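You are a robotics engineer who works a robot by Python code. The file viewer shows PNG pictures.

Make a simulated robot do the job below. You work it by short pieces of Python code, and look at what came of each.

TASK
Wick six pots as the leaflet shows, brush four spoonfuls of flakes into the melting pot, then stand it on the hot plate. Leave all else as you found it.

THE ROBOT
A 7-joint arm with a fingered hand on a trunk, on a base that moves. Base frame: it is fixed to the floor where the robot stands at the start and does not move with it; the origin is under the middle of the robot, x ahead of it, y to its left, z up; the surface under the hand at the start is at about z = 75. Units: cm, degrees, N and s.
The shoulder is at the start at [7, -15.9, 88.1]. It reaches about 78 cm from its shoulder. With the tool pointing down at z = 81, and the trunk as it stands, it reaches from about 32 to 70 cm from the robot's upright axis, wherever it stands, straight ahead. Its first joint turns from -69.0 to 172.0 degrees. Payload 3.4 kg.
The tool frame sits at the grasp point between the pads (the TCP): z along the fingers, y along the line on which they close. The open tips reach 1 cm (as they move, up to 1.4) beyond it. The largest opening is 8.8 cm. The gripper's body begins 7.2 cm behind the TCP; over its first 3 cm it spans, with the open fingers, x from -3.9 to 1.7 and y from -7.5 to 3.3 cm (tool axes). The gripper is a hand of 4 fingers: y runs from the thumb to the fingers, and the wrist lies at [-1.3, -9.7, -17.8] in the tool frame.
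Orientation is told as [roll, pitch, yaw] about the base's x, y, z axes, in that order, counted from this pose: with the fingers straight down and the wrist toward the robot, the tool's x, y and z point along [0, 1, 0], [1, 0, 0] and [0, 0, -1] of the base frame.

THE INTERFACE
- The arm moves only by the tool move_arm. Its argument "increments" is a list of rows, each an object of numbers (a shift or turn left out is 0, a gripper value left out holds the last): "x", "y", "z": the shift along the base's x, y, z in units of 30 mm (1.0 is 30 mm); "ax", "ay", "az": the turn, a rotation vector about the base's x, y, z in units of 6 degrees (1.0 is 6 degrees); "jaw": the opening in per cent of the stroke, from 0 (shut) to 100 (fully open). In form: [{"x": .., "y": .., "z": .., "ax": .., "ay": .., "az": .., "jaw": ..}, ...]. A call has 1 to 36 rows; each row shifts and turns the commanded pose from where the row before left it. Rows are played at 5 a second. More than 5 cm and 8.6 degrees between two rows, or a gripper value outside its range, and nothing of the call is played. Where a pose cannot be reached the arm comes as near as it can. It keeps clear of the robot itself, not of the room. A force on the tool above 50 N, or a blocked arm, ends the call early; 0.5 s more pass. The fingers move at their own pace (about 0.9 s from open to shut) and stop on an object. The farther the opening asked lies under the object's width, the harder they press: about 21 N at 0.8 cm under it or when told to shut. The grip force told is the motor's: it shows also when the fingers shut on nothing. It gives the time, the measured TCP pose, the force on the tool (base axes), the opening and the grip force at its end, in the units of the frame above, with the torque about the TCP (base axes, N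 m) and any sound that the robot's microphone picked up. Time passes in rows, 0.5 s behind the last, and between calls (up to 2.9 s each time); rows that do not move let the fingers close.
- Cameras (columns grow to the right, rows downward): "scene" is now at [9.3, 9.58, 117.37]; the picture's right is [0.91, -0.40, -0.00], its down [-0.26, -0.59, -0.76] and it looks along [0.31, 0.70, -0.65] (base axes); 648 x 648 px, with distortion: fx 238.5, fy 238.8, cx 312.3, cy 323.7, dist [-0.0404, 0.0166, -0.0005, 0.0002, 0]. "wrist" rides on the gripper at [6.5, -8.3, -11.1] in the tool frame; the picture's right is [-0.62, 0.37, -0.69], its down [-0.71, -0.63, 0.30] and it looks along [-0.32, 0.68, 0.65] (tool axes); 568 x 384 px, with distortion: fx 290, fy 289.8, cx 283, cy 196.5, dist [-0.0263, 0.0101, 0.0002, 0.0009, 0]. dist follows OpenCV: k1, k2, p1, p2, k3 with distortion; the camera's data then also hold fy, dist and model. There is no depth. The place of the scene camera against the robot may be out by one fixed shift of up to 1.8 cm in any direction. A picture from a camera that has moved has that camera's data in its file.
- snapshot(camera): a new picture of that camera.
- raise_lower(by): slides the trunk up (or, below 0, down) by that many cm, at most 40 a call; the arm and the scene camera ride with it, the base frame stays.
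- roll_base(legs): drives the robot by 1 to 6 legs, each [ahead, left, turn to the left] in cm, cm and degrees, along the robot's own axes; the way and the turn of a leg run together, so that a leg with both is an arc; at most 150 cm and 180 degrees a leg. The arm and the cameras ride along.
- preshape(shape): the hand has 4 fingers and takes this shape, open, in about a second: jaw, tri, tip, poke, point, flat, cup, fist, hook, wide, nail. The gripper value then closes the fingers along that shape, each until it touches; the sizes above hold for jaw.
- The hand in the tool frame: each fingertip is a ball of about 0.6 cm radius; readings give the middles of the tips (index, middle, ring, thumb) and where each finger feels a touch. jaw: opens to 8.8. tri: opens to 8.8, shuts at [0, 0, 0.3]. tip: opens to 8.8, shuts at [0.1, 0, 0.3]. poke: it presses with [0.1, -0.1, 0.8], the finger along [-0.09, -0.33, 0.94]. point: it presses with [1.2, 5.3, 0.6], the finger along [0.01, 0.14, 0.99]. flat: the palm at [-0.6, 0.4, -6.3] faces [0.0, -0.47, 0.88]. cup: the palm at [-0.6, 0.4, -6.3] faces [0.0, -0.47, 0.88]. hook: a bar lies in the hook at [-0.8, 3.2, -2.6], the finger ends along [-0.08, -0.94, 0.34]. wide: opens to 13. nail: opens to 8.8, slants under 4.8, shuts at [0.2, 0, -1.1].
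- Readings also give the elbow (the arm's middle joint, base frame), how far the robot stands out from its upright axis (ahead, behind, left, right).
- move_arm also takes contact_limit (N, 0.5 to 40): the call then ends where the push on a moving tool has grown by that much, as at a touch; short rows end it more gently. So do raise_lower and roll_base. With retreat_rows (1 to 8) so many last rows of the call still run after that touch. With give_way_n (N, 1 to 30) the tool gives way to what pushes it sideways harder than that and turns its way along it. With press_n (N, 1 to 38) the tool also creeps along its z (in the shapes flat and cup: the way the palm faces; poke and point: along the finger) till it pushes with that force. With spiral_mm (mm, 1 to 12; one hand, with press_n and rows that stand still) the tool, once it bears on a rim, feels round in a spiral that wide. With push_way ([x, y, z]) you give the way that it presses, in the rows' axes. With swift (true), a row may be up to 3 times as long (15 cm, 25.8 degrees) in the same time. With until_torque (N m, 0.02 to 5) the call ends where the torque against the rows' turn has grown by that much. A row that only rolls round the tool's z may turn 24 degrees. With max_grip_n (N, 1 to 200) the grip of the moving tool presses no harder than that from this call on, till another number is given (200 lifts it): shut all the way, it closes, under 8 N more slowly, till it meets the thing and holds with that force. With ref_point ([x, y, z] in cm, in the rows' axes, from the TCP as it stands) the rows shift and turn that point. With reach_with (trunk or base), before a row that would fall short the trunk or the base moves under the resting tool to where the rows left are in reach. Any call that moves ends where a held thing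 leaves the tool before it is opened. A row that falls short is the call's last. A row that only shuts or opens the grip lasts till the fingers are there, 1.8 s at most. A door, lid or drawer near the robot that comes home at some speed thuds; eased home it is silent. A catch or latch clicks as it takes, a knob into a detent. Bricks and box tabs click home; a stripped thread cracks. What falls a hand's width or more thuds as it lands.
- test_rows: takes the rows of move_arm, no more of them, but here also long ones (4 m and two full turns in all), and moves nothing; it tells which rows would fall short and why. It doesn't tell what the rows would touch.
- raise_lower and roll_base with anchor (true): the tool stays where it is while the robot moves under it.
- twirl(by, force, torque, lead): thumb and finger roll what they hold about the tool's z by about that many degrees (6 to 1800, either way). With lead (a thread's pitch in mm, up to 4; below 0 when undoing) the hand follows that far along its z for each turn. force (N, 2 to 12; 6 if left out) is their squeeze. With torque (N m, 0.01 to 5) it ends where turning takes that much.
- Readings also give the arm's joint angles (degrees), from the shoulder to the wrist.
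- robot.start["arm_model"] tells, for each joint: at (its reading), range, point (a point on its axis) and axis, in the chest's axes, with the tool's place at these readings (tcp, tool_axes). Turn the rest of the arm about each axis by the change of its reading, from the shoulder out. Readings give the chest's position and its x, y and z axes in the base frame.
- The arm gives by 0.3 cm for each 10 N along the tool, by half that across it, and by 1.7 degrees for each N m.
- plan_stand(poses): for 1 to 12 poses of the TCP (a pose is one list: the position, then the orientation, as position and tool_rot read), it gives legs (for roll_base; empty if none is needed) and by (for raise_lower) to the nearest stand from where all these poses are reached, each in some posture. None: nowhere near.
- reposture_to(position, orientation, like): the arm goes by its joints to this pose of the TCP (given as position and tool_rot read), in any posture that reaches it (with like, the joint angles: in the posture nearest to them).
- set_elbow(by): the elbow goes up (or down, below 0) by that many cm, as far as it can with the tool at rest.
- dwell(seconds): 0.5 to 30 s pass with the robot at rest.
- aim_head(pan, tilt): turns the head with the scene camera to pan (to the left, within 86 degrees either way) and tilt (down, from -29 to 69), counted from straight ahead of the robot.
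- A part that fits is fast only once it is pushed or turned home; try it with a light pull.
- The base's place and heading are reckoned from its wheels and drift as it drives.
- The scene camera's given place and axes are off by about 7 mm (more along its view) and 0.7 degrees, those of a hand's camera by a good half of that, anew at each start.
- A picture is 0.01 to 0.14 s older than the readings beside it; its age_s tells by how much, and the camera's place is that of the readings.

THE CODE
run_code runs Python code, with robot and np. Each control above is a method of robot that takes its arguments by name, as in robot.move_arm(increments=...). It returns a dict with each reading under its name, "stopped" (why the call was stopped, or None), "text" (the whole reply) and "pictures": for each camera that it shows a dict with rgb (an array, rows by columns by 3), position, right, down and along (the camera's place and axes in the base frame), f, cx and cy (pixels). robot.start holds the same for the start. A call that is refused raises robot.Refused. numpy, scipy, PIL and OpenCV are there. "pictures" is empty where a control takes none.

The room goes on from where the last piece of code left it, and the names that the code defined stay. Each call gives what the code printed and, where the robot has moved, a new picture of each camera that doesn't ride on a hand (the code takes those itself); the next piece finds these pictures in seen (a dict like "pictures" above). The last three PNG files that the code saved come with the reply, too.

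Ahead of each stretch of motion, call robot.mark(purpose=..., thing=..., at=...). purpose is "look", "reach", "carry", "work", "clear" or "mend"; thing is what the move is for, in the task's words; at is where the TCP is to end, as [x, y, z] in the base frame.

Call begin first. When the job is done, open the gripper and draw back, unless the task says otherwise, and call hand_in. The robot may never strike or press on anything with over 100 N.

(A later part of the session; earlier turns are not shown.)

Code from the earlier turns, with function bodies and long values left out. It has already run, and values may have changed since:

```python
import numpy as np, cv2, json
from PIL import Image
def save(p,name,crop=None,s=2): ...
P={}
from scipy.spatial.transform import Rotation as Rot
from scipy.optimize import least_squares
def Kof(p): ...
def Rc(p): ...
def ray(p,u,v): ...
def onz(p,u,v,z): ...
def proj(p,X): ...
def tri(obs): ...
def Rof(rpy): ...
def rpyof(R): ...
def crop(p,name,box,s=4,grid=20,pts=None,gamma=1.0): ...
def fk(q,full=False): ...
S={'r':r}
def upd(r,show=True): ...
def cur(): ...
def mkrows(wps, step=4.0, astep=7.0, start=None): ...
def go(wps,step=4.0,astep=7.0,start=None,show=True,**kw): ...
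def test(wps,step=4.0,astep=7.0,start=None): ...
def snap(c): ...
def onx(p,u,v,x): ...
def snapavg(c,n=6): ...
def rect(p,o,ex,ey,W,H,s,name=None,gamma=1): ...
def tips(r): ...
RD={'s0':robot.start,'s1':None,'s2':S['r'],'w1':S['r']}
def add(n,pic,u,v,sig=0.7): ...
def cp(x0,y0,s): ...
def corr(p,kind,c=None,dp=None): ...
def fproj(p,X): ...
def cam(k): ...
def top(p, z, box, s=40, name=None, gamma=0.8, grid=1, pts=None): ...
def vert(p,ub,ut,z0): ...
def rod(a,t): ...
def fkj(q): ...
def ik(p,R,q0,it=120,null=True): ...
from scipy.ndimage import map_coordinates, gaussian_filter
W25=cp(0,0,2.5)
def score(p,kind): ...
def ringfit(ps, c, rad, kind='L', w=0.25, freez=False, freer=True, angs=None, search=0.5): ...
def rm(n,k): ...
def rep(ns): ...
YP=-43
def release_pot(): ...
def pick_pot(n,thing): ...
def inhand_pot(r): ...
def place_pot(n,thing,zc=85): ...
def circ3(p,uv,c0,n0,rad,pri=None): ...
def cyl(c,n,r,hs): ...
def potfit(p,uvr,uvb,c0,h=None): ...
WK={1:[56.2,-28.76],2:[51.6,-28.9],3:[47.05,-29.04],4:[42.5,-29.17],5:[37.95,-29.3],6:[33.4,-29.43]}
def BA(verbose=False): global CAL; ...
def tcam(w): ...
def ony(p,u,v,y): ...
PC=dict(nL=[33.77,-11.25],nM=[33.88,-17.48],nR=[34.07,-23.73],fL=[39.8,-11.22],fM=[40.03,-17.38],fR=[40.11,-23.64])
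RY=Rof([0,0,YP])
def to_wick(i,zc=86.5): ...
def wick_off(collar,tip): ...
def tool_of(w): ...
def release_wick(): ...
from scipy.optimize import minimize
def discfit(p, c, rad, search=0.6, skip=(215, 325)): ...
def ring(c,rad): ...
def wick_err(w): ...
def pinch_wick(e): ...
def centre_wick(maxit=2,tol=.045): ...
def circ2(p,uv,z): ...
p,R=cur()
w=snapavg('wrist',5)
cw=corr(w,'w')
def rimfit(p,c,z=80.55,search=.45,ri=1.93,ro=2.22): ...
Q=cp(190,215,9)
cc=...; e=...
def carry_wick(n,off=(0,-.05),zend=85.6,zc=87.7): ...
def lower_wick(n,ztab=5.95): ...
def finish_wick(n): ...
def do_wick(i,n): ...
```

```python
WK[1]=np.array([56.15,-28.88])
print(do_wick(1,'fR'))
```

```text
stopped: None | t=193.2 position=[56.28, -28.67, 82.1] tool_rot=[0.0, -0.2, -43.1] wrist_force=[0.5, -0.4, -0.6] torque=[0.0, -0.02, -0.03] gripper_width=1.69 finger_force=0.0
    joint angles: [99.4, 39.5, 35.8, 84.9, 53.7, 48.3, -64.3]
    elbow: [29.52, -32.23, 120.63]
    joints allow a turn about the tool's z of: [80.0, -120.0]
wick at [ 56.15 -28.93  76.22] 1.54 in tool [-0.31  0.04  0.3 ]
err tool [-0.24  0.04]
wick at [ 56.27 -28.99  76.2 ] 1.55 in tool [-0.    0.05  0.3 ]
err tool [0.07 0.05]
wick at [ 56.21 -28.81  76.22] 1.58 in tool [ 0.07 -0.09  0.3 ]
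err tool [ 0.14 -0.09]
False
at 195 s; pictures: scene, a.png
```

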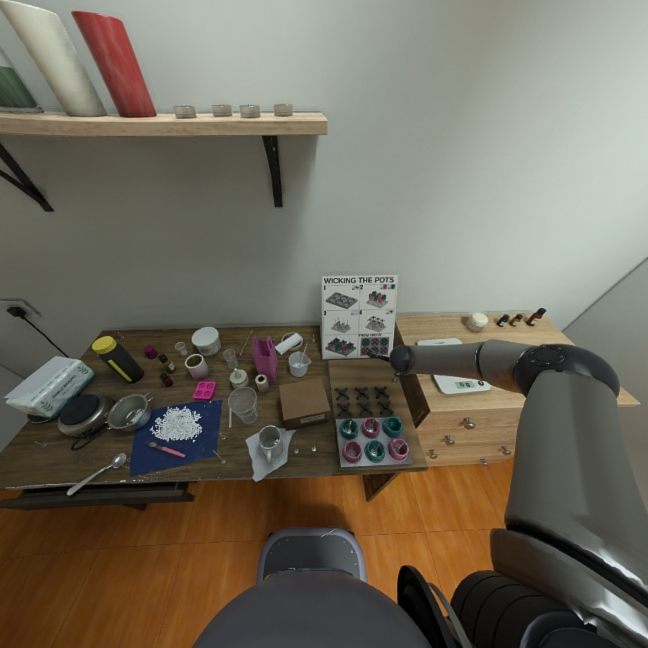

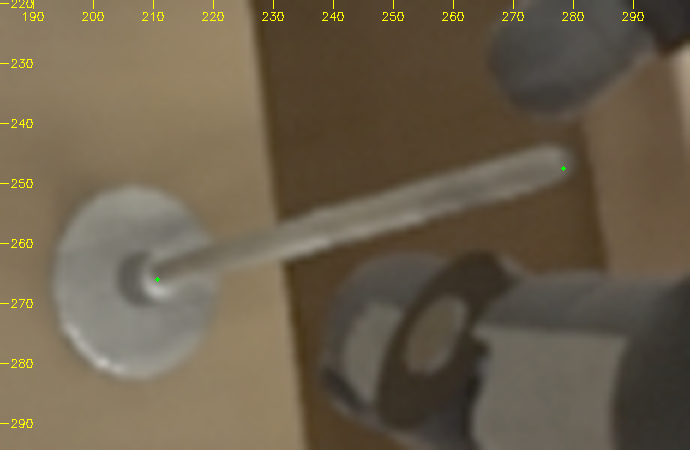

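```python
et=centre_wick(maxit=1)
if abs(et[0])<.07:
    x=pinch_wick(np.zeros(2));print('offset in pinch',x)
    if x is not None and abs(x-.02)<.15: print(finish_wick('fR'))
```

```text
wick at [ 56.2  -28.81  76.22] 1.57 in tool [ 0.07 -0.09  0.3 ]
err tool [ 0.14 -0.09]
wick at [ 56.22 -28.86  76.11] 1.56 in tool [-0.01 -0.    0.3 ]
err tool [ 0.06 -0.  ]
stopped: None | t=198.1 position=[56.21, -28.83, 82.14] tool_rot=[-0.1, -0.2, -43.0] wrist_force=[1.3, 0.7, 0.7] torque=[0.05, 0.02, 0.03] gripper_width=0.23 finger_force=0.8
    mean force: [0.13, 0.07, 0.2]
    touch: [[0.03, -0.08, 0.37], -, -, [0.1, -0.33, 0.18]]
    joint angles: [99.7, 39.9, 35.6, 85.4, 53.5, 48.4, -64.2]
    elbow: [29.6, -32.63, 120.6]
    joints allow a turn about the tool's z of: [80.0, -120.0]
[0.14, 0.51, 0.31] [-0.05, -0.81, 0.15]
offset in pinch 0.065
stopped: None | t=202.1 position=[40.11, -23.75, 85.58] tool_rot=[0.4, 0.2, -43.0] wrist_force=[0.1, 0.3, 0.1] torque=[-0.01, -0.02, -0.02] gripper_width=0.25 finger_force=1.6
    touch: [[-0.02, 0.04, 0.26], -, -, [0.06, -0.23, 0.24]]
    joint angles: [112.8, 54.7, 27.9, 129.3, 36.4, 71.4, -44.5]
    elbow: [24.11, -38.04, 123.18]
    joints allow a turn about the tool's z of: [270.0, -260.0]
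rim [ 40.05 -23.57  80.55] 1.69 tab [ 39.82 -23.53  79.59] 1.64 pin [ 40.12 -23.68  85.24]
tilt [-1.51 -3.08  0.  ] shift [-0.07  0.11]
stopped: None | t=203.9 position=[40.01, -23.64, 83.05] tool_rot=[1.5, -3.0, -43.0] wrist_force=[-0.2, 0.2, -0.1] torque=[-0.01, 0.01, -0.01] gripper_width=0.25 finger_force=1.5
    touch: [[0.14, 0.04, 0.27], -, -, [0.06, -0.29, 0.26]]
    joint angles: [106.1, 51.4, 28.0, 127.5, 29.2, 73.4, -36.9]
    elbow: [25.63, -36.85, 121.7]
    joints allow a turn about the tool's z of: [260.0, -270.0]
True
at 206 s; pictures: scene, a.png
```

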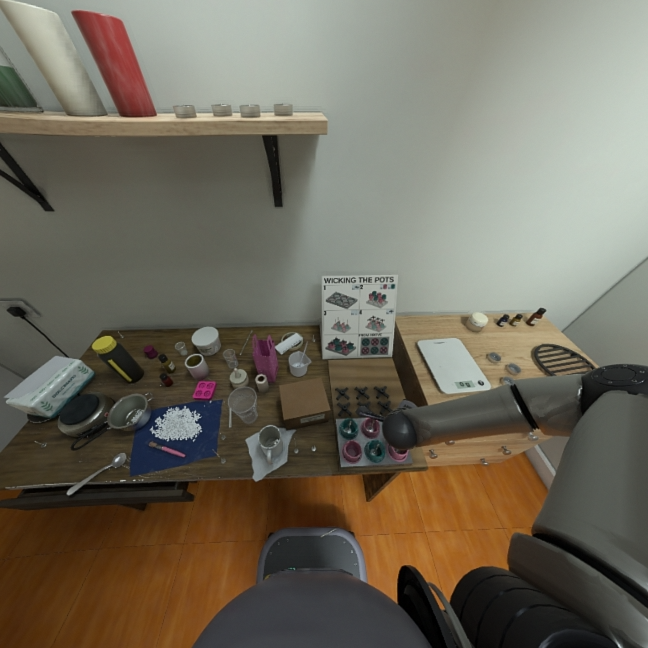

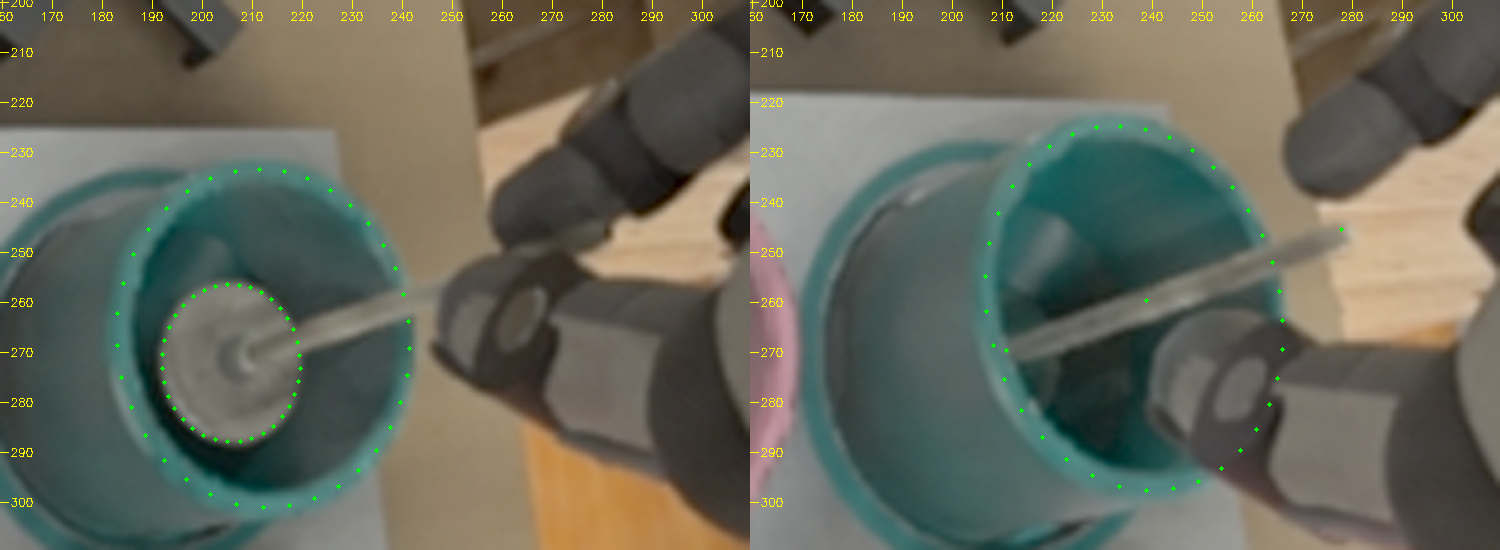

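```python
cs=corr(P['s5'],'s');c2=cam('s2')
for a,b in [((710,1076),(344.2,541.7)),((731,1101),(351.6,551)),((741,1135),(355,563.8)),((559,1071),(287.2,539.6)),((535,1079),(278.2,543)),((514,1105),(270.3,552.6))]:
    print(tri([(c2,a[0]/2-.25,a[1]/2-.25),(cs,*b)]))
def testto(pos,rpy,via=None):
    p,R=cur();rows=[]
    for q,R1 in ([(np.array(v[0]),Rof(v[1])) for v in (via or [])]+[(np.array(pos),Rof(rpy))]):
        rv=Rot.from_matrix(R1@R.T).as_rotvec(degrees=True)/6;d=(q-p)/3
        rows.append(dict(x=float(d[0]),y=float(d[1]),z=float(d[2]),ax=float(rv[0]),ay=float(rv[1]),az=float(rv[2])));p,R=q,R1
    t=robot.test_rows(increments=rows);print(pos,rpy,t['text'].split('\n')[0]);return t
for yaw in (90,45,0,-45,135):
    for z in (24,30,40):
        testto([20,-7,z],[0,0,yaw])
print(robot.plan_stand(poses=[[20,-7,24,0,0,90]])['text'])
print(robot.plan_stand(poses=[[10,-7,1,0,0,0]])['text'])
```

```text
(array([ 17.36, -13.2 ,  22.46]), [array([-0. , -0.1]), array([0. , 0.1])])
(array([ 14.63, -15.43,  25.05]), [array([-0. , -0.2]), array([0. , 0.2])])
(array([ 11.27, -16.27,  24.79]), [array([-0. , -0.1]), array([0. , 0.1])])
(array([18.12,  8.98, 23.98]), [array([ 0.1, -0.2]), array([-0. ,  0.1])])
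(array([17.18, 12.23, 25.19]), [array([-0.,  0.]), array([ 0., -0.])])
(array([14.55, 15.29, 22.5 ]), [array([ 0. , -0.1]), array([0. , 0.1])])
[20, -7, 24] [0, 0, 90] would fall short: row 1 (row 1: the arm is stretched; short by 23.6 cm and 49.0 degrees; no clear posture reaches the last pose from here; it does with the base -7.1 cm ahead and 7.1 to the left and the trunk moved by -30.0; with reach_with the robot looks for a place from which the rows are in reach)
[20, -7, 30] [0, 0, 90] would fall short: row 1 (row 1: the arm is stretched; short by 17.2 cm and 39.0 degrees; the last pose is in reach with the trunk moved by -20.0 cm; with reach_with the robot looks for a place from which the rows are in reach)
[20, -7, 40] [0, 0, 90] would fall short: row 1 (row 1: the arm is stretched; short by 6.1 cm and 16.0 degrees; the last pose is in reach with the trunk moved by -10.0 cm; with reach_with the robot looks for a place from which the rows are in reach)
[20, -7, 24] [0, 0, 45] would fall short: row 1 (row 1: the arm is stretched; short by 22.8 cm and 31.0 degrees; no clear posture reaches the last pose from here; it does with the base -7.1 cm ahead and 7.1 to the left and the trunk moved by -30.0; with reach_with the robot looks for a place from which the rows are in reach)
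[20, -7, 30] [0, 0, 45] would fall short: row 1 (row 1: the arm is stretched; short by 16.3 cm and 24.0 degrees; the last pose is in reach with the trunk moved by -20.0 cm; with reach_with the robot looks for a place from which the rows are in reach)
[20, -7, 40] [0, 0, 45] would fall short: row 1 (row 1: the arm is stretched; short by 4.9 cm and 9.0 degrees; the last pose is in reach with the trunk moved by -10.0 cm; with reach_with the robot looks for a place from which the rows are in reach)
[20, -7, 24] [0, 0, 0] would fall short: row 1 (row 1: the arm is stretched; short by 23.0 cm and 15.0 degrees; no clear posture reaches the last pose from here; it does with the base -7.1 cm ahead and 7.1 to the left and the trunk moved by -30.0; with reach_with the robot looks for a place from which the rows are in reach)
[20, -7, 30] [0, 0, 0] would fall short: row 1 (row 1: the arm is stretched; short by 16.5 cm and 12.0 degrees; the last pose is in reach with the trunk moved by -20.0 cm; with reach_with the robot looks for a place from which the rows are in reach)
[20, -7, 40] [0, 0, 0] would fall short: row 1 (row 1: the arm is stretched; short by 5.1 cm and 4.0 degrees; the last pose is in reach with the trunk moved by -10.0 cm; with reach_with the robot looks for a place from which the rows are in reach)
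[20, -7, 24] [0, 0, -45] would fall short: row 1 (row 1: the arm is stretched; short by 23.9 cm and 1.0 degrees; no clear posture reaches the last pose from here; it does with the base -7.1 cm ahead and 7.1 to the left and the trunk moved by -30.0; with reach_with the robot looks for a place from which the rows are in reach)
[20, -7, 30] [0, 0, -45] would fall short: row 1 (row 1: the arm is stretched; short by 17.6 cm and 1.0 degrees; the last pose is in reach with the trunk moved by -25.0 cm; with reach_with the robot looks for a place from which the rows are in reach)
[20, -7, 40] [0, 0, -45] would fall short: row 1 (row 1: the arm is stretched; short by 6.8 cm and 0.0 degrees; the last pose is in reach with the trunk moved by -15.0 cm; with reach_with the robot looks for a place from which the rows are in reach)
[20, -7, 24] [0, 0, 135] would fall short: row 1 (row 1: the arm is stretched; short by 25.1 cm and 69.0 degrees; no clear posture reaches the last pose from here; it does with the base 21.2 cm ahead and 21.2 to the left and the trunk moved by -30.0; with reach_with the robot looks for a place from which the rows are in reach)
[20, -7, 30] [0, 0, 135] would fall short: row 1 (row 1: the arm is stretched; short by 18.8 cm and 57.0 degrees; the last pose is in reach with the trunk moved by -25.0 cm; with reach_with the robot looks for a place from which the rows are in reach)
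[20, -7, 40] [0, 0, 135] would fall short: row 1 (row 1: the arm is stretched; short by 8.4 cm and 29.0 degrees; the last pose is in reach with the trunk moved by -15.0 cm; with reach_with the robot looks for a place from which the rows are in reach)
legs: [[-7.5, 0.0, 0.0]]
by: -40.0
legs: [[0.0, 22.5, 0.0]]
by: -60.0
at 206 s; pictures: scene
```

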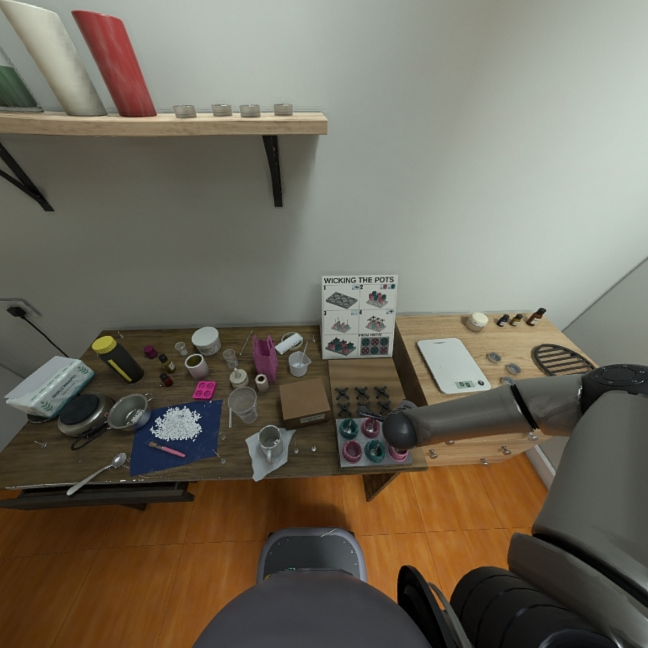

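```python
import io,contextlib
def okpose(pos,rpy):
    with contextlib.redirect_stdout(io.StringIO()): t=testto(pos,rpy)
    x=t['text'].split('\n')[0]
    return 'no clear posture' not in x, x
for xy in ([20,-7],[21.3,-10],[19,-4],[23,-8],[25,-8]):
    print(xy,[(z,okpose([*xy,z],[0,0,45])[0]) for z in (22,24,25,26,27,28,29)])
```

```text
[20, -7] [(22, False), (24, False), (25, False), (26, True), (27, True), (28, True), (29, True)]
[21.3, -10] [(22, False), (24, False), (25, False), (26, True), (27, True), (28, True), (29, True)]
[19, -4] [(22, False), (24, False), (25, False), (26, True), (27, True), (28, True), (29, True)]
[23, -8] [(22, False), (24, False), (25, False), (26, True), (27, True), (28, True), (29, True)]
[25, -8] [(22, False), (24, True), (25, True), (26, True), (27, True), (28, True), (29, True)]
at 206 s; pictures: scene
```

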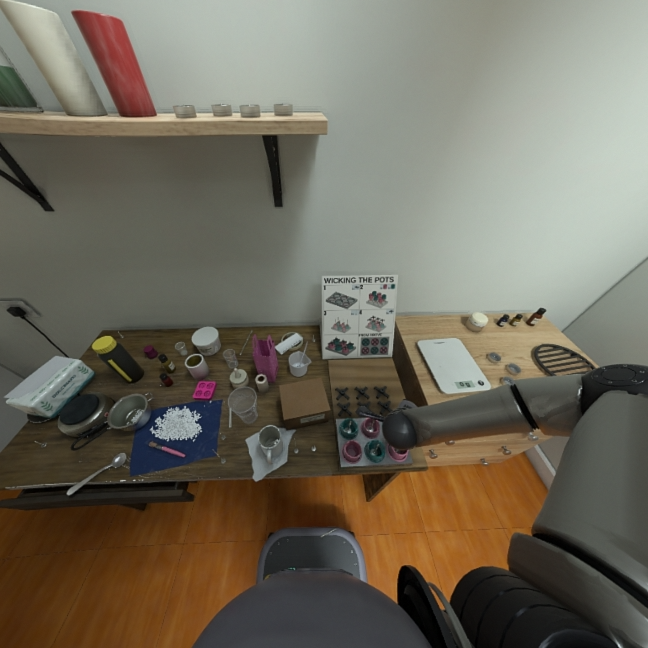

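```python
p,R=cur()
path1=[dict(p=[p[0],p[1],86.3],R=[0,0,YP],step=1.6),dict(p=[39,-27,88]),dict(p=[30,-40,88],R=[0,0,-30]),dict(p=[20,-46,84],R=[0,0,-10])]
test(path1)
def simpath(wps,q0,zs,start=None,verbose=True):
    rows=mkrows(wps,start=start);p,R=cur() if start is None else start;q=np.array(q0,float);out=[]
    for row in rows:
        p=p+3*np.array([row['x'],row['y'],row['z']]);R=Rot.from_rotvec(6*np.array([row['ax'],row['ay'],row['az']]),degrees=True).as_matrix()@R
        q,e,m,pts=ik(p-[0,0,zs],R,q,17);out.append((p,q,e,m,pts+[0,0,zs]))
        if verbose: print(np.round(p),np.round(q),'e%.1f m%.0f'%(e,m),'elb',np.round(pts[3]+[0,0,zs]),'wr',np.round(pts[5]+[0,0,zs]))
    return q,(p,R)
q,st=simpath(path1,S['r']['joint angles'],119)
q,st=simpath([dict(p=[22,-30,40],R=[0,0,15]),dict(p=[21,-10,34],R=[0,0,20]),dict(p=[20,-7,26])],q,79,start=(st[0]-[0,0,40],st[1]))
```

```text
12 every row is in reach
fingertips at the last pose, as now bent (base frame): [[21.5, -46.2, 83.8], [19.6, -46.5, 88.1], [19.2, -47.9, 88.8], [18.5, -45.6, 83.8]]
[ 40. -24.  84.] [109.  52.  28. 128.  32.  72. -39.] e0.0 m16 elb [ 25. -37. 122.] wr [ 31. -18. 102.]
[ 40. -24.  85.] [112.  54.  27. 129.  35.  72. -42.] e0.0 m15 elb [ 24. -38. 123.] wr [ 32. -18. 103.]
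[ 40. -24.  86.] [115.  55.  27. 130.  37.  72. -45.] e0.0 m14 elb [ 24. -38. 124.] wr [ 32. -18. 104.]
[ 39. -27.  88.] [125.  65.  19. 133.  36.  70. -53.] e0.0 m11 elb [ 19. -41. 124.] wr [ 31. -21. 106.]
[ 37. -30.  88.] [149.  84.  -3. 136.  28.  70. -71.] e0.0 m8 elb [ 11. -44. 120.] wr [ 28. -25. 106.]
[ 34. -34.  88.] [166.  67. -30. 137.  23.  53. -59.] e0.0 m4 elb [ 12. -42. 128.] wr [ 26. -29. 106.]
[ 32. -37.  88.] [170.  59. -43. 136.  11.  42. -50.] e0.0 m0 elb [ 11. -41. 131.] wr [ 23. -32. 106.]
[ 30. -40.  88.] [170.  54. -52. 133.  -6.  33. -37.] e0.0 m0 elb [ 11. -40. 133.] wr [ 21. -36. 106.]
[ 28. -42.  87.] [170.  54. -60. 131. -26.  31. -25.] e0.0 m0 elb [ 11. -40. 133.] wr [ 18. -39. 105.]
[ 25. -43.  86.] [170.  55. -67. 127. -45.  31. -13.] e0.0 m0 elb [ 10. -40. 133.] wr [ 15. -41. 104.]
[ 22. -44.  85.] [170.  56. -73. 123. -63.  33.  -3.] e0.0 m0 elb [ 10. -41. 132.] wr [ 13. -43. 103.]
[ 20. -46.  84.] [168.  59. -77. 118. -77.  37.   5.] e0.0 m2 elb [ 10. -41. 131.] wr [ 10. -46. 102.]
[ 20. -43.  43.] [165.  59. -73. 121. -74.  38.  -3.] e0.0 m5 elb [ 11. -41.  90.] wr [ 11. -43.  61.]
[ 21. -40.  42.] [161.  60. -69. 125. -72.  40. -11.] e0.0 m9 elb [ 12. -42.  90.] wr [ 11. -41.  60.]
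[ 21. -36.  42.] [157.  62. -64. 128. -68.  40. -19.] e0.0 m13 elb [ 12. -42.  89.] wr [ 12. -39.  59.]
[ 22. -33.  41.] [153.  64. -58. 130. -65.  40. -28.] e0.0 m14 elb [ 13. -42.  87.] wr [ 12. -36.  59.]
[ 22. -30.  40.] [149.  67. -52. 132. -60.  39. -37.] e0.0 m12 elb [ 13. -42.  86.] wr [ 13. -34.  58.]
[ 22. -27.  39.] [144.  72. -46. 135. -51.  40. -50.] e0.0 m9 elb [ 13. -43.  83.] wr [ 13. -31.  57.]
[ 22. -23.  38.] [139.  80. -39. 136. -43.  41. -64.] e0.0 m8 elb [ 11. -44.  80.] wr [ 13. -27.  56.]
[ 21. -20.  37.] [136.  91. -32. 137. -34.  41. -82.] e0.0 m7 elb [  7. -44.  76.] wr [ 13. -24.  55.]
[ 21. -17.  36.] [ 138.  104.  -32.  137.  -27.   42. -101.] e0.0 m7 elb [  3. -43.  71.] wr [ 13. -21.  54.]
[ 21. -13.  35.] [ 143.  115.  -37.  136.  -24.   45. -113.] e0.0 m8 elb [  1. -41.  67.] wr [ 12. -18.  53.]
[ 21. -10.  34.] [ 147.  124.  -42.  134.  -24.   48. -120.] e0.0 m10 elb [ -1. -38.  64.] wr [ 12. -14.  52.]
[21. -9. 31.] [ 148.  129.  -44.  128.  -26.   45. -121.] e0.0 m16 elb [ -1. -36.  62.] wr [ 12. -13.  49.]
[20. -8. 29.] [ 149.  134.  -45.  121.  -29.   43. -121.] e0.0 m13 elb [ -2. -35.  60.] wr [ 12. -12.  46.]
[20. -7. 26.] [ 151.  138.  -47.  114.  -32.   40. -120.] e0.0 m9 elb [ -2. -33.  59.] wr [ 11. -11.  44.]
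at 206 s; pictures: scene
```

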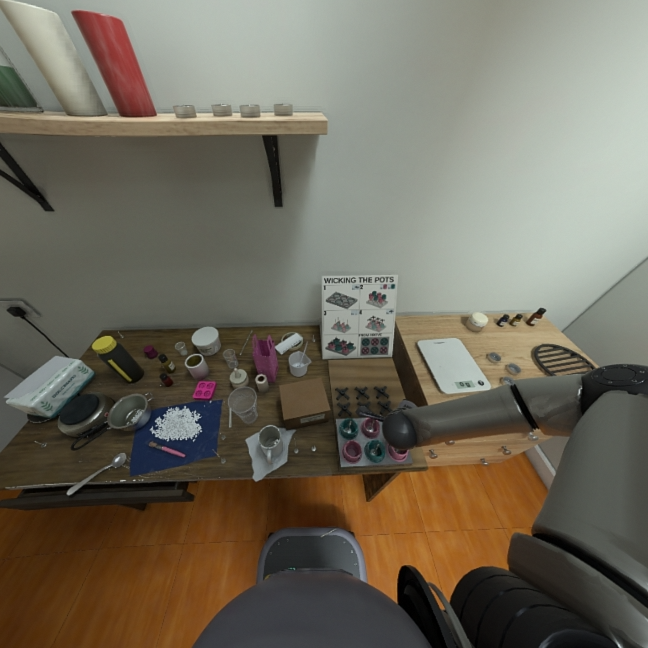

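```python
path1=[dict(p=[p[0],p[1],86.3],R=[0,0,YP],step=1.6),dict(p=[39.5,-27,87.5]),dict(p=[34,-38,86],R=[0,0,-35]),dict(p=[26,-44,80],R=[0,0,-20]),dict(p=[23,-42,70],R=[0,0,0])]
t=test(path1)
if 'every row' in t['text']:
    robot.mark(purpose="mend", thing="dropped wick", at=[20,-7,26])
    r=go(path1)
    if r['stopped'] is None:
        r=upd(robot.raise_lower(by=-33))
        s=snapavg('scene',5);P['s6']=s;RD['s6']=r
        crop(s,'a.png',(250,470,420,590),7,10,None,.6)
        test([dict(p=[23,-25,36],R=[0,0,15]),dict(p=[21.5,-9,33],R=[0,0,20])])
```

```text
14 every row is in reach
fingertips at the last pose, as now bent (base frame): [[24.5, -41.9, 69.7], [22.7, -42.6, 74.0], [22.5, -44.0, 74.7], [21.4, -41.9, 69.8]]
stopped: None | t=209.1 position=[22.86, -41.8, 70.13] tool_rot=[0.0, -0.4, 0.1] wrist_force=[0.6, 0.6, 0.5] torque=[-0.01, 0.02, 0.01] gripper_width=1.94 finger_force=0.1
    joint angles: [111.2, 118.8, 14.7, 98.7, 23.4, 1.2, -141.3]
    elbow: [-4.02, -40.34, 111.71]
    joints allow a turn about the tool's z of: [190.0, -140.0]
stopped: None | t=213.7 position=[22.96, -41.69, 37.2] tool_rot=[0.0, -0.3, -0.1] wrist_force=[-1.4, -0.4, -0.1] torque=[0.01, -0.01, 0.01] gripper_width=1.94 finger_force=0.0
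    joint angles: [112.1, 118.9, 14.0, 98.2, 28.4, 1.2, -146.5]
    elbow: [-3.88, -40.62, 78.7]
10 every row is in reach
fingertips at the last pose, as now bent (base frame): [[22.9, -8.6, 32.6], [21.5, -9.9, 36.9], [21.8, -11.3, 37.6], [20.0, -9.7, 32.7]]
at 214 s; pictures: scene, a.png
```

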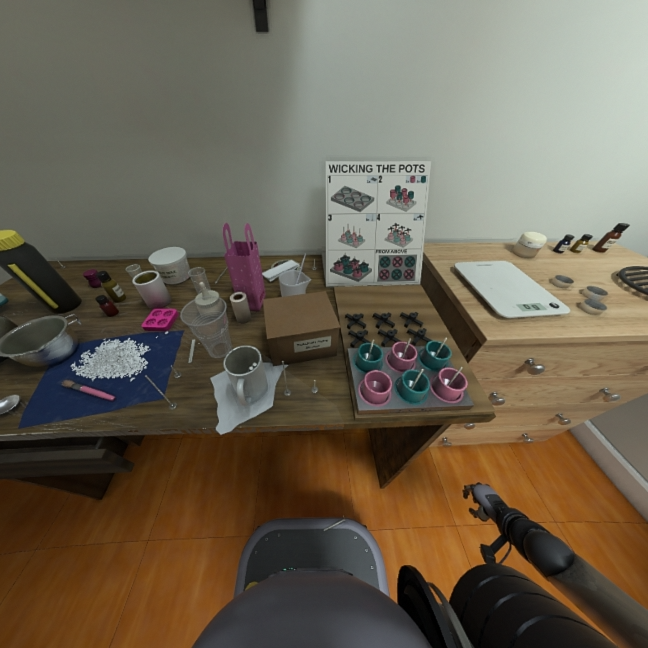

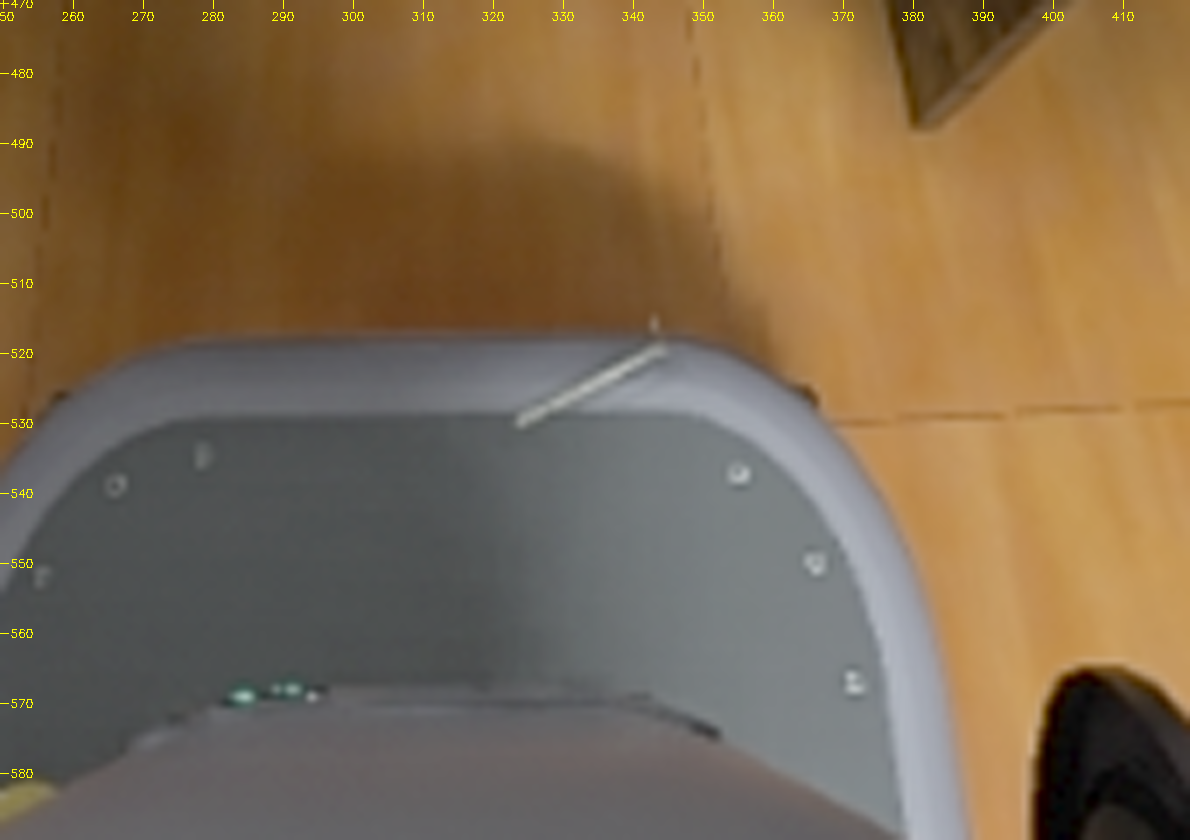

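```python
c6=cam('s6');print(onz(c6,323.3,530,24.3),onz(c6,344.3,519,25))
robot.mark(purpose="mend", thing="dropped wick", at=[19.5,-5,26])
r=go([dict(p=[23,-25,36],R=[0,0,15]),dict(p=[21,-9,33],R=[0,0,20])],contact_limit=None) if False else go([dict(p=[23,-25,36],R=[0,0,15]),dict(p=[21,-9,33],R=[0,0,20])])
w=snapavg('wrist',4);P['w12']=w;RD['w12']=r
crop(w,'a.png',(0,0,568,384),2.5,20,None,.7);
```

```text
[18.92 -3.89 24.3 ] [ 21.29 -10.14  25.  ]
stopped: None | t=217.1 position=[21.06, -9.13, 32.64] tool_rot=[-0.3, -0.1, 20.0] wrist_force=[0.3, 0.0, 0.8] torque=[0.0, -0.01, 0.04] gripper_width=1.94 finger_force=0.1
    joint angles: [145.9, 139.9, -37.5, 114.0, -27.0, 34.8, -128.0]
    elbow: [-3.91, -32.76, 66.0]
    joints allow a turn about the tool's z of: [60.0, -30.0]
at 217 s; pictures: scene, a.png
```

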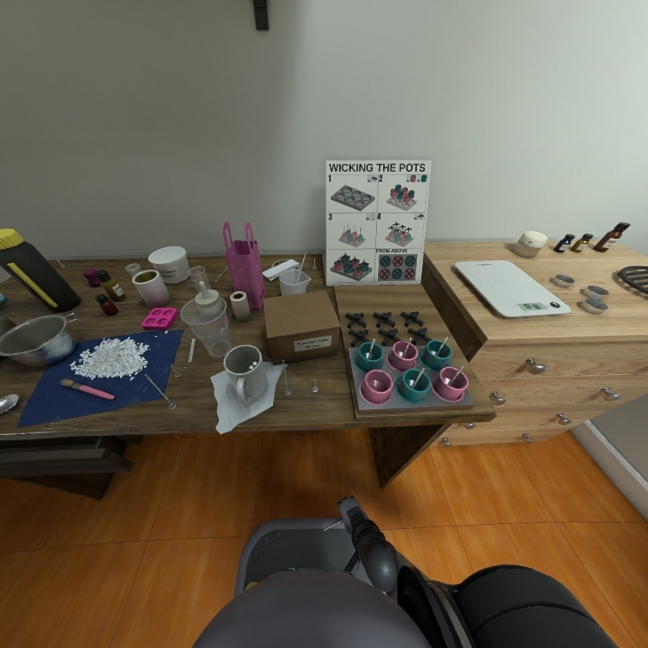

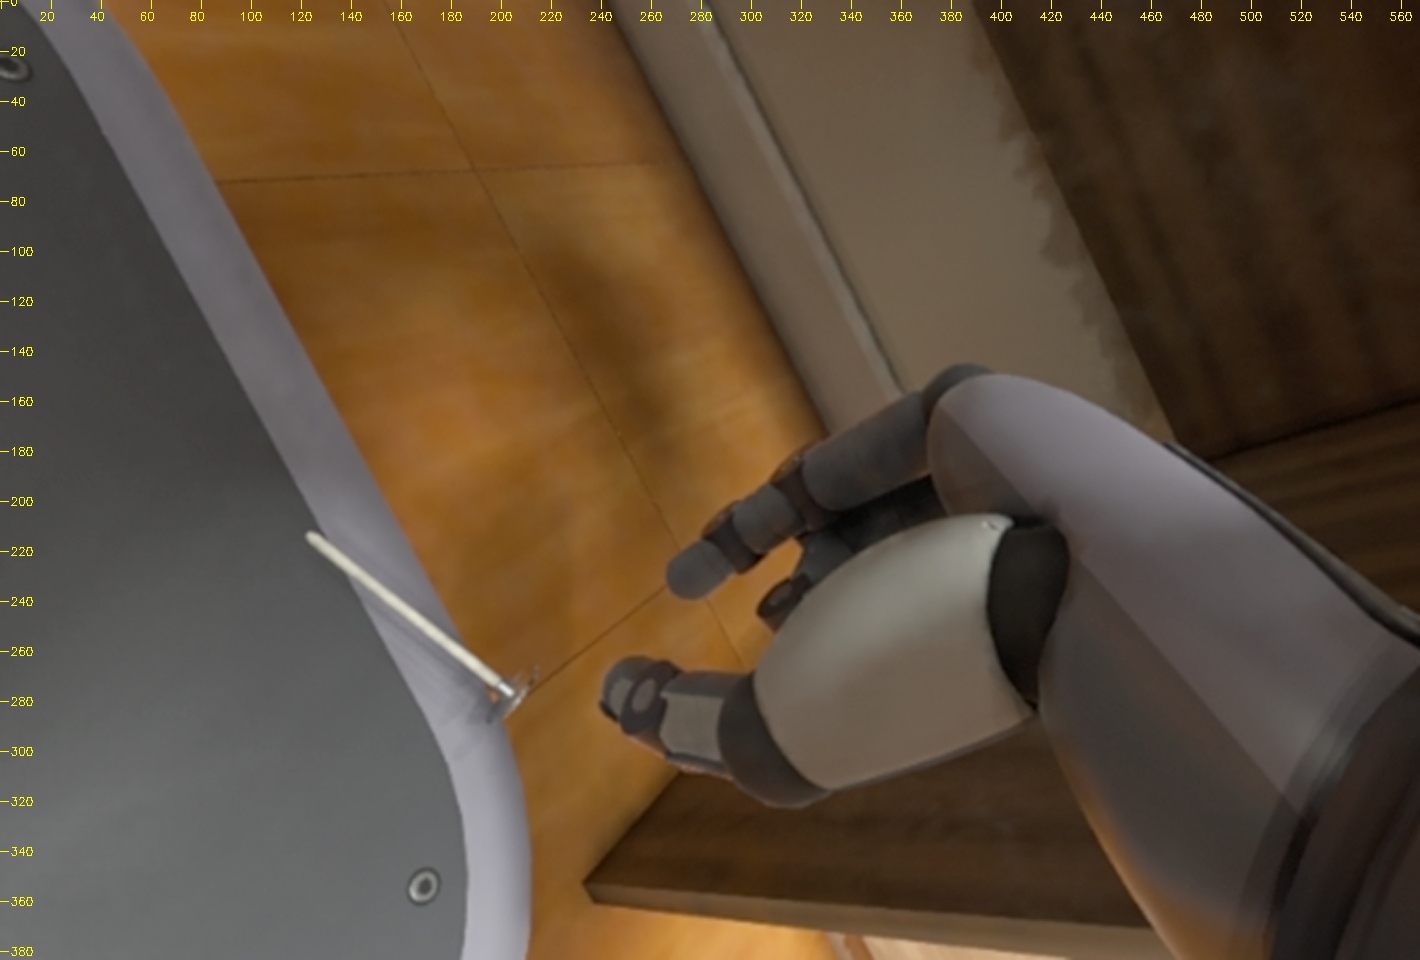

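```python
c12=cam('w12');cs5=corr(P['s5'],'s')
crop(w,'a.png',(110,195,240,305),9,10,None,.7)
print('tip',tri([(c12,*W25(311,536)),(c6,323.3,530),(cs5,320.3,536.2)]))
print('collar',tri([(c12,*W25(497,686)),(c6,343,519.6),(cs5,335,528.8)]))
print('screw',tri([(c12,*W25(423,886)),(c6,355.1,537.1),(cs5,344.2,541.7)]))
print('screwL',tri([(c12,*W25(12,68)),(c6,278.6,534.5),(cs5,287.2,539.6)]))
for z in (26,25.5,25,24.5): testto([20.5,-8,z],[0,0,20])
```

```text
tip (array([18.93, -3.84, 24.95]), [array([0.6, 0.5]), array([-0.1, -0.2]), array([-0. ,  0.2])])
collar (array([21.13, -9.64, 25.33]), [array([0.6, 1.6]), array([-0.3, -0. ]), array([-0.1, -0.1])])
screw (array([ 17.34, -12.88,  24.31]), [array([-0.4,  2.6]), array([ 0. , -0.4]), array([-0.3, -0. ])])
screwL (array([18.1 ,  8.89, 24.77]), [array([-1.1, -0.3]), array([ 0. , -0.3]), array([0. , 0.1])])
[20.5, -8, 26] [0, 0, 20] every row is in reach
[20.5, -8, 25.5] [0, 0, 20] would fall short: row 1 (row 1: the arm would meet the robot's body; short by 0.3 cm and 0.0 degrees; no clear posture reaches the last pose from here; it does with the base -7.1 cm ahead and 7.1 to the left; with reach_with the robot looks for a place from which the rows are in reach)
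[20.5, -8, 25] [0, 0, 20] would fall short: row 1 (row 1: the arm would meet the robot's body; short by 0.7 cm and 0.0 degrees; no clear posture reaches the last pose from here; it does with the base -7.1 cm ahead and 7.1 to the left; with reach_with the robot looks for a place from which the rows are in reach)
[20.5, -8, 24.5] [0, 0, 20] would fall short: row 1 (row 1: the arm would meet the robot's body; short by 1.3 cm and 0.0 degrees; no clear posture reaches the last pose from here; it does with the base -7.1 cm ahead and 7.1 to the left; with reach_with the robot looks for a place from which the rows are in reach)
at 217 s; pictures: scene, a.png
```

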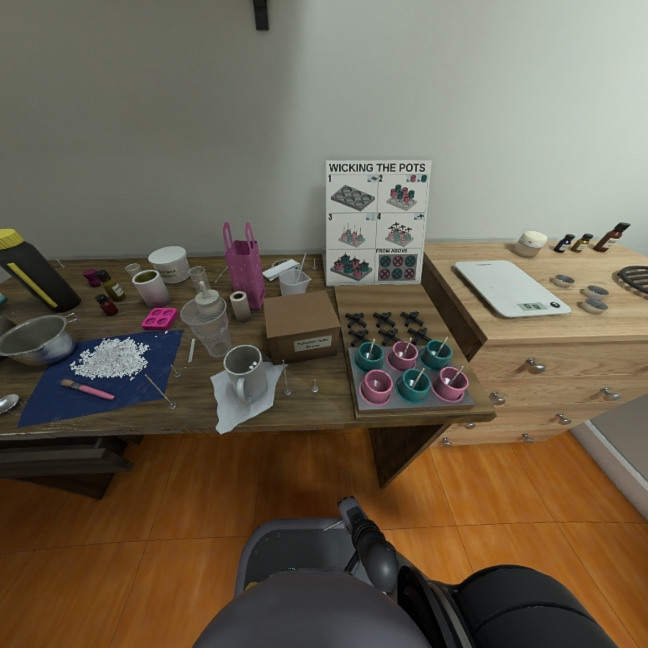

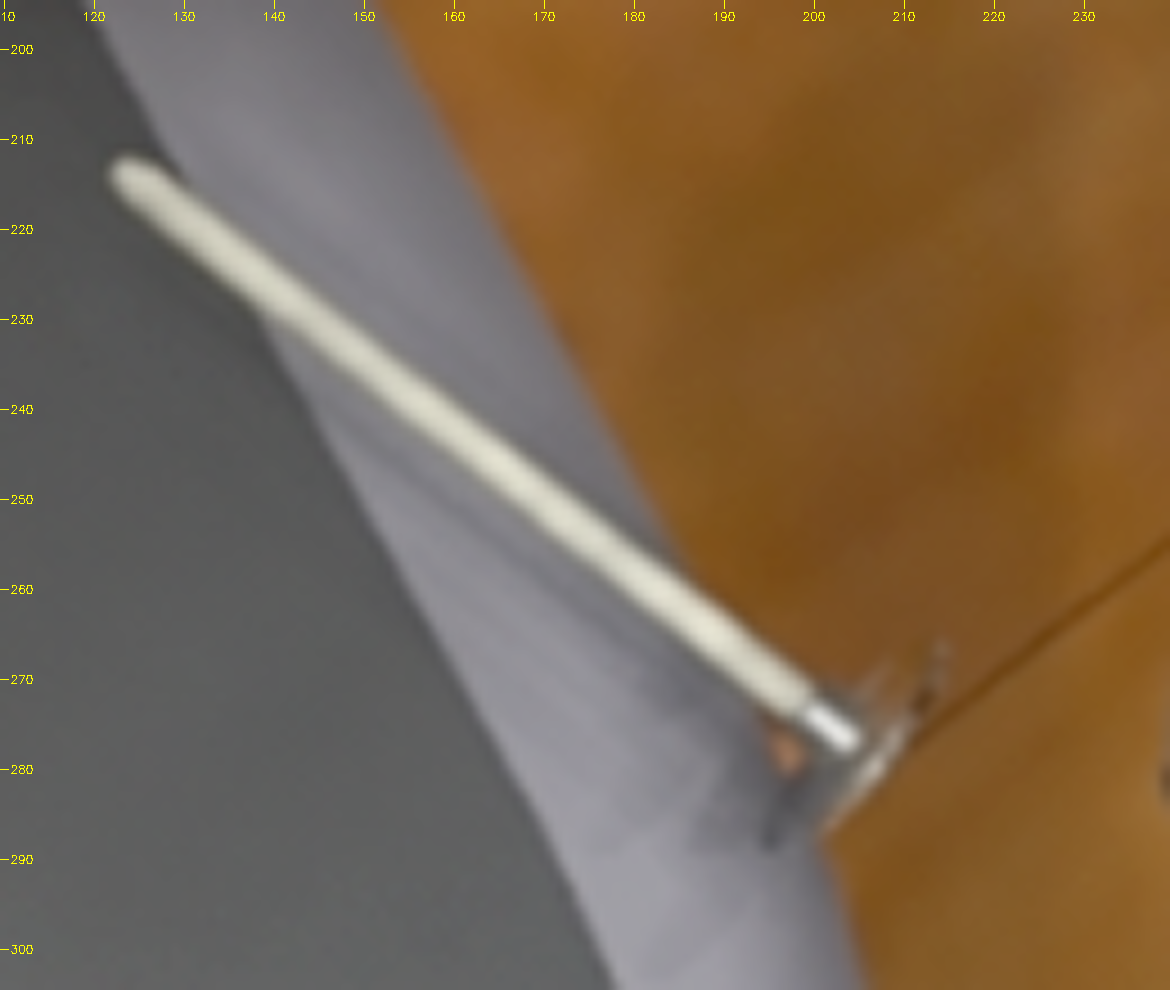

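```python
def Rtilt(yaw,roll): return Rof([roll,0,yaw])
for roll in (0,-20,-30,-40):
    R1=Rtilt(21,roll);tp=np.array([20.95,-9.2,25.5])-R1@[0,0,.3]
    for dz in (0,-.15):
        p,R=cur();rows=mkrows([dict(p=tp+[0,0,4],R=R1,jaw=20),dict(p=tp+[0,0,dz])])
        t=robot.test_rows(increments=rows);print(roll,dz,t['text'][:330].replace('\n',' | '))
for zs in (86,100,119):
  for pos,rpy in (([58,-20,77.4],[55,0,0]),([58,-20,77.4],[55,0,-20])):
    q,e,m,pts=ik(np.array(pos)-[0,0,zs],Rof(rpy),[110,60,40,100,40,50,-90],100);print(zs,rpy,np.round(q),round(e,1),round(m),np.round(pts[3]+[0,0,zs]),np.round(pts[5]+[0,0,zs]))
```

```text
0 0 every row is in reach | fingertips at the last pose, as now bent (base frame): [[22.3, -8.7, 25.7], [20.9, -10.0, 30.0], [21.2, -11.3, 30.7], [19.4, -9.8, 25.8]]
0 -0.15 every row is in reach | fingertips at the last pose, as now bent (base frame): [[22.3, -8.7, 25.6], [20.9, -10.0, 29.9], [21.2, -11.3, 30.6], [19.4, -9.8, 25.7]]
-20 0 every row is in reach | fingertips at the last pose, as now bent (base frame): [[22.3, -8.6, 25.7], [20.4, -8.5, 30.0], [20.6, -9.6, 31.2], [19.4, -9.7, 25.8]]
-20 -0.15 every row is in reach | fingertips at the last pose, as now bent (base frame): [[22.3, -8.6, 25.6], [20.4, -8.5, 29.9], [20.6, -9.6, 31.0], [19.4, -9.7, 25.7]]
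-30 0 would fall short: row 6 (row 6: joint 1, 2 at its end (1 is at the shoulder); short by 2.8 cm and 0.0 degrees; another posture of the arm reaches the last pose; with reach_with the robot looks for a place from which the rows are in reach) | fingertips at the last pose, as now bent (base frame): [[22.3, -8.7, 25.7], [20.1, -7.9, 29
-30 -0.15 would fall short: row 6, 7 (row 6: joint 1, 2 at its end (1 is at the shoulder); short by 1.0 cm and 0.0 degrees; no clear posture reaches the last pose from here; it does with the base -7.1 cm ahead and 7.1 to the left; it does with the tool turned by [-14.0, -5.0, 0.0] degrees about the base axes; with reach_with the robot loo
-40 0 would fall short: row 6, 7 (row 6: joint 1, 2 at its end (1 is at the shoulder); short by 0.6 cm and 7.0 degrees; another posture of the arm reaches the last pose; with reach_with the robot looks for a place from which the rows are in reach) | fingertips at the last pose, as now bent (base frame): [[22.3, -8.6, 25.7], [19.9, -7.2,
-40 -0.15 would fall short: row 6, 7, 8 (row 6: joint 1, 2 at its end (1 is at the shoulder); short by 0.6 cm and 7.0 degrees; no clear posture reaches the last pose from here; it does with the base -7.1 cm ahead and 7.1 to the left; it does with the tool turned by [-14.0, -5.0, 0.0] degrees about the base axes; with reach_with the robot 
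86 [55, 0, 0] [  77.   69.  108.   86.  126.   44. -160.] 0.0 12 [ 20. -41.  84.] [ 48. -35.  87.]
86 [55, 0, -20] [ 108.   75.   70.  104.   93.   24. -111.] 0.0 40 [ 17. -42.  88.] [ 44. -31.  87.]
100 [55, 0, 0] [  40.   58.  137.   79.  117.   43. -172.] 0.3 0 [ 19. -39.  89.] [ 48. -35.  87.]
100 [55, 0, -20] [ 94.  69.  60.  98.  45.   2. -69.] 0.0 46 [ 19. -41. 100.] [ 44. -31.  87.]
119 [55, 0, 0] [ 67.  33.  40.  37.  53. -49. -67.] 0.0 35 [ 29. -30. 108.] [ 48. -35.  87.]
119 [55, 0, -20] [ 45.  50.  96.  65.  37. -13. -80.] 0.0 51 [ 21. -36. 105.] [ 44. -31.  87.]
at 217 s; pictures: scene
```

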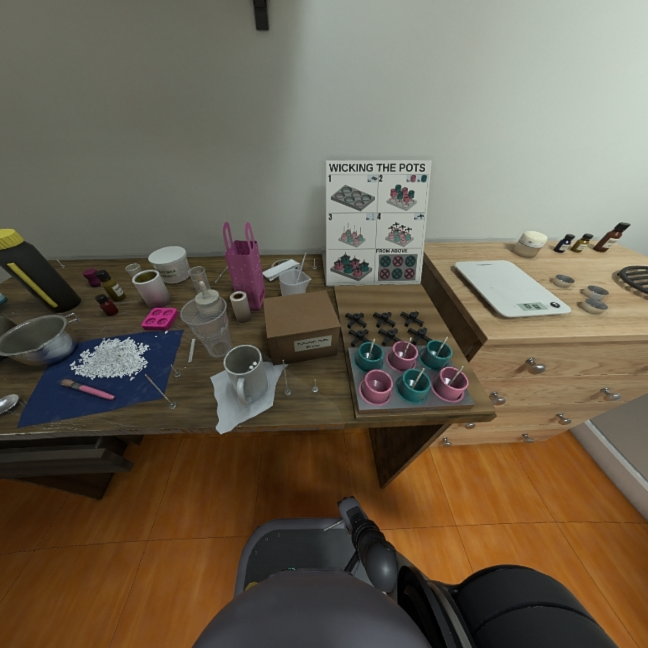

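```python
R1=Rtilt(21,-20);tp=np.array([20.9,-9.05,25.5])-R1@[0,0,.3]
robot.mark(purpose="mend", thing="dropped wick", at=[float(x) for x in tp])
r=go([dict(p=tp+[0,0,4],R=R1,jaw=20),dict(p=tp+[0,0,1.5],step=1.3),dict()])
print(r['fingertips'])
w=snapavg('wrist',5);P['w13']=w;RD['w13']=r
crop(w,'a.png',(120,150,320,310),6,10,None,.7);
```

```text
stopped: None | t=218.5 position=[20.72, -8.96, 27.54] tool_rot=[-20.0, 0.2, 21.2] wrist_force=[-0.3, 0.4, 0.2] torque=[0.02, -0.02, 0.01] gripper_width=1.91 finger_force=0.0
    joint angles: [160.1, 146.8, -58.3, 96.9, -51.2, 53.0, -114.1]
    elbow: [-0.15, -29.03, 62.48]
    joints allow a turn about the tool's z of: [10.0, -40.0]
[[0.04, 1.43, 0.29], [-0.75, -0.37, -3.97], [-2.07, -0.51, -4.68], [-0.02, -1.59, 0.2]]
at 219 s; pictures: scene, a.png
```

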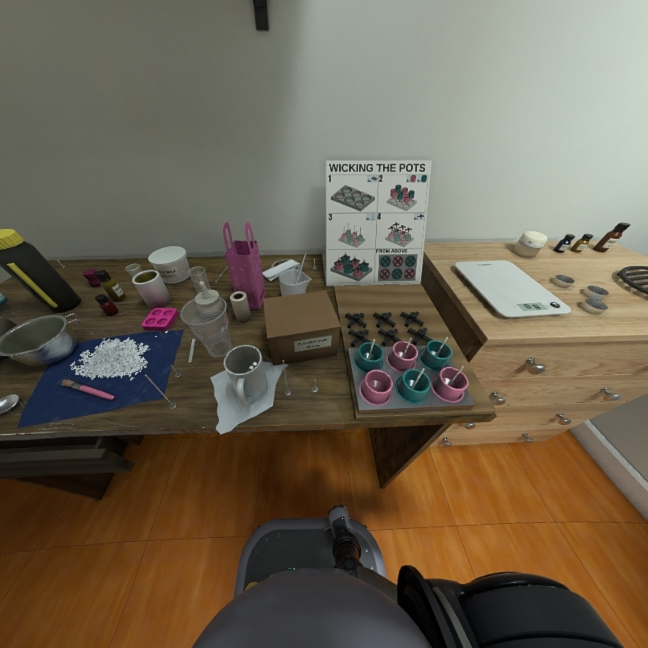

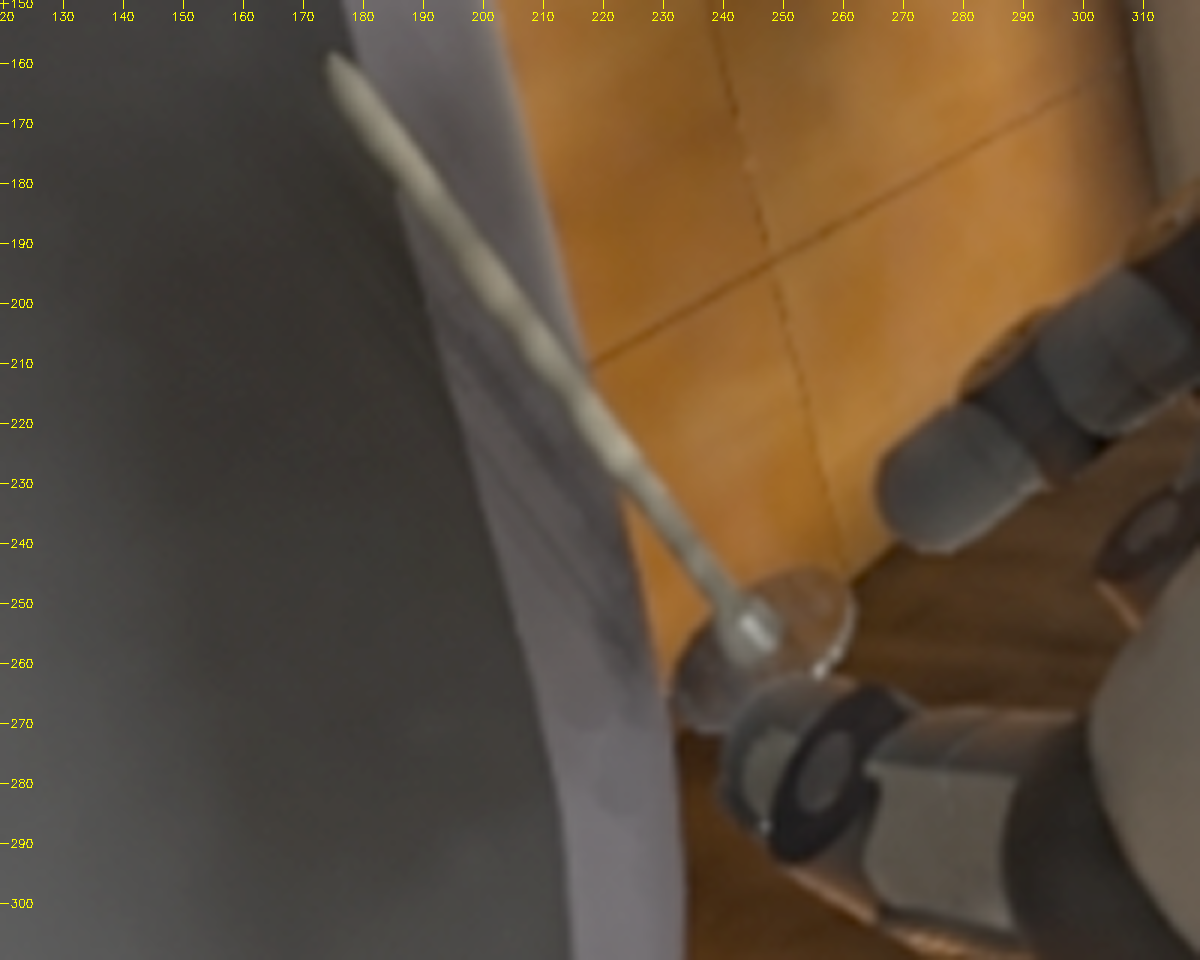

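```python
c13=cam('w13');Q13=cp(120,150,6);Q12=cp(110,195,9)
ob=[[(c12,*Q12(126,174)),(c13,*Q13(340,66)),(c6,323.3,530)],[(c12,*Q12(805,708)),(c13,*Q13(738,608))],[(c12,*Q12(858,750)),(c13,*Q13(763,650))]]
for o in ob: print(tri(o))
def f(x):
    T=x[:3];d=x[3:6]/np.linalg.norm(x[3:6]);out=[np.linalg.norm(x[3:6])-1]
    dp={id(c12):x[6:9],id(c13):x[9:12],id(c6):np.zeros(3)}
    for o,sv in zip(ob,(0,6.33,6.7)):
        for p_,u,v in o: out+=list((fproj(p_,T+sv*d-dp[id(p_)])[0]-[u,v])/.5)
    return out+list(x[6:12]/.09)
so=least_squares(f,[19,-4,24.8,.35,-.93,.12,0,0,0,0,0,0]);x=so.x;T=x[:3];d=x[3:6];print(T,d,T+6.7*d,x[6:],so.fun)
print('sd',np.sqrt(np.diag(np.linalg.inv(so.jac.T@so.jac))))
pt,Rt=tool_of(P['w13']);pt=pt+x[9:12];print(pt)
for s_ in (5.6,5.9): print(s_,T+s_*d,'rel. to pinch',T+s_*d-(pt+Rt@[-.05,-.03,.3]))
```

```text
(array([18.92, -3.73, 24.8 ]), [array([-0.8, -0.2]), array([1.2, 3.5]), array([-0.5, -0.1])])
(array([21.31, -9.47, 25.25]), [array([ 0.2, -1. ]), array([-0.4,  1.2])])
(array([21.5 , -9.99, 25.29]), [array([ 0.1, -0.7]), array([-0.3,  0.8])])
[19.01 -3.69 24.6 ] [ 0.35 -0.93  0.11] [21.38 -9.91 25.36] [-0.03  0.03  0.02 -0.04 -0.11 -0.02] [ 0.   -0.43 -0.41 -0.09  0.21 -1.37 -0.96  1.96  1.61  0.98  2.7  -1.58 -1.27 -0.94 -2.57 -0.37  0.35  0.24 -0.45 -1.2  -0.26]
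sd [0.09 0.06 0.14 0.35 0.93 0.11 0.06 0.06 0.08 0.07 0.06 0.08]
[20.69 -8.97 27.53]
5.6 [20.99 -8.89 25.23] rel. to pinch [ 0.27  0.23 -2.03]
5.9 [21.09 -9.17 25.27] rel. to pinch [ 0.38 -0.04 -1.99]
at 219 s; pictures: none, as the robot has not moved
```

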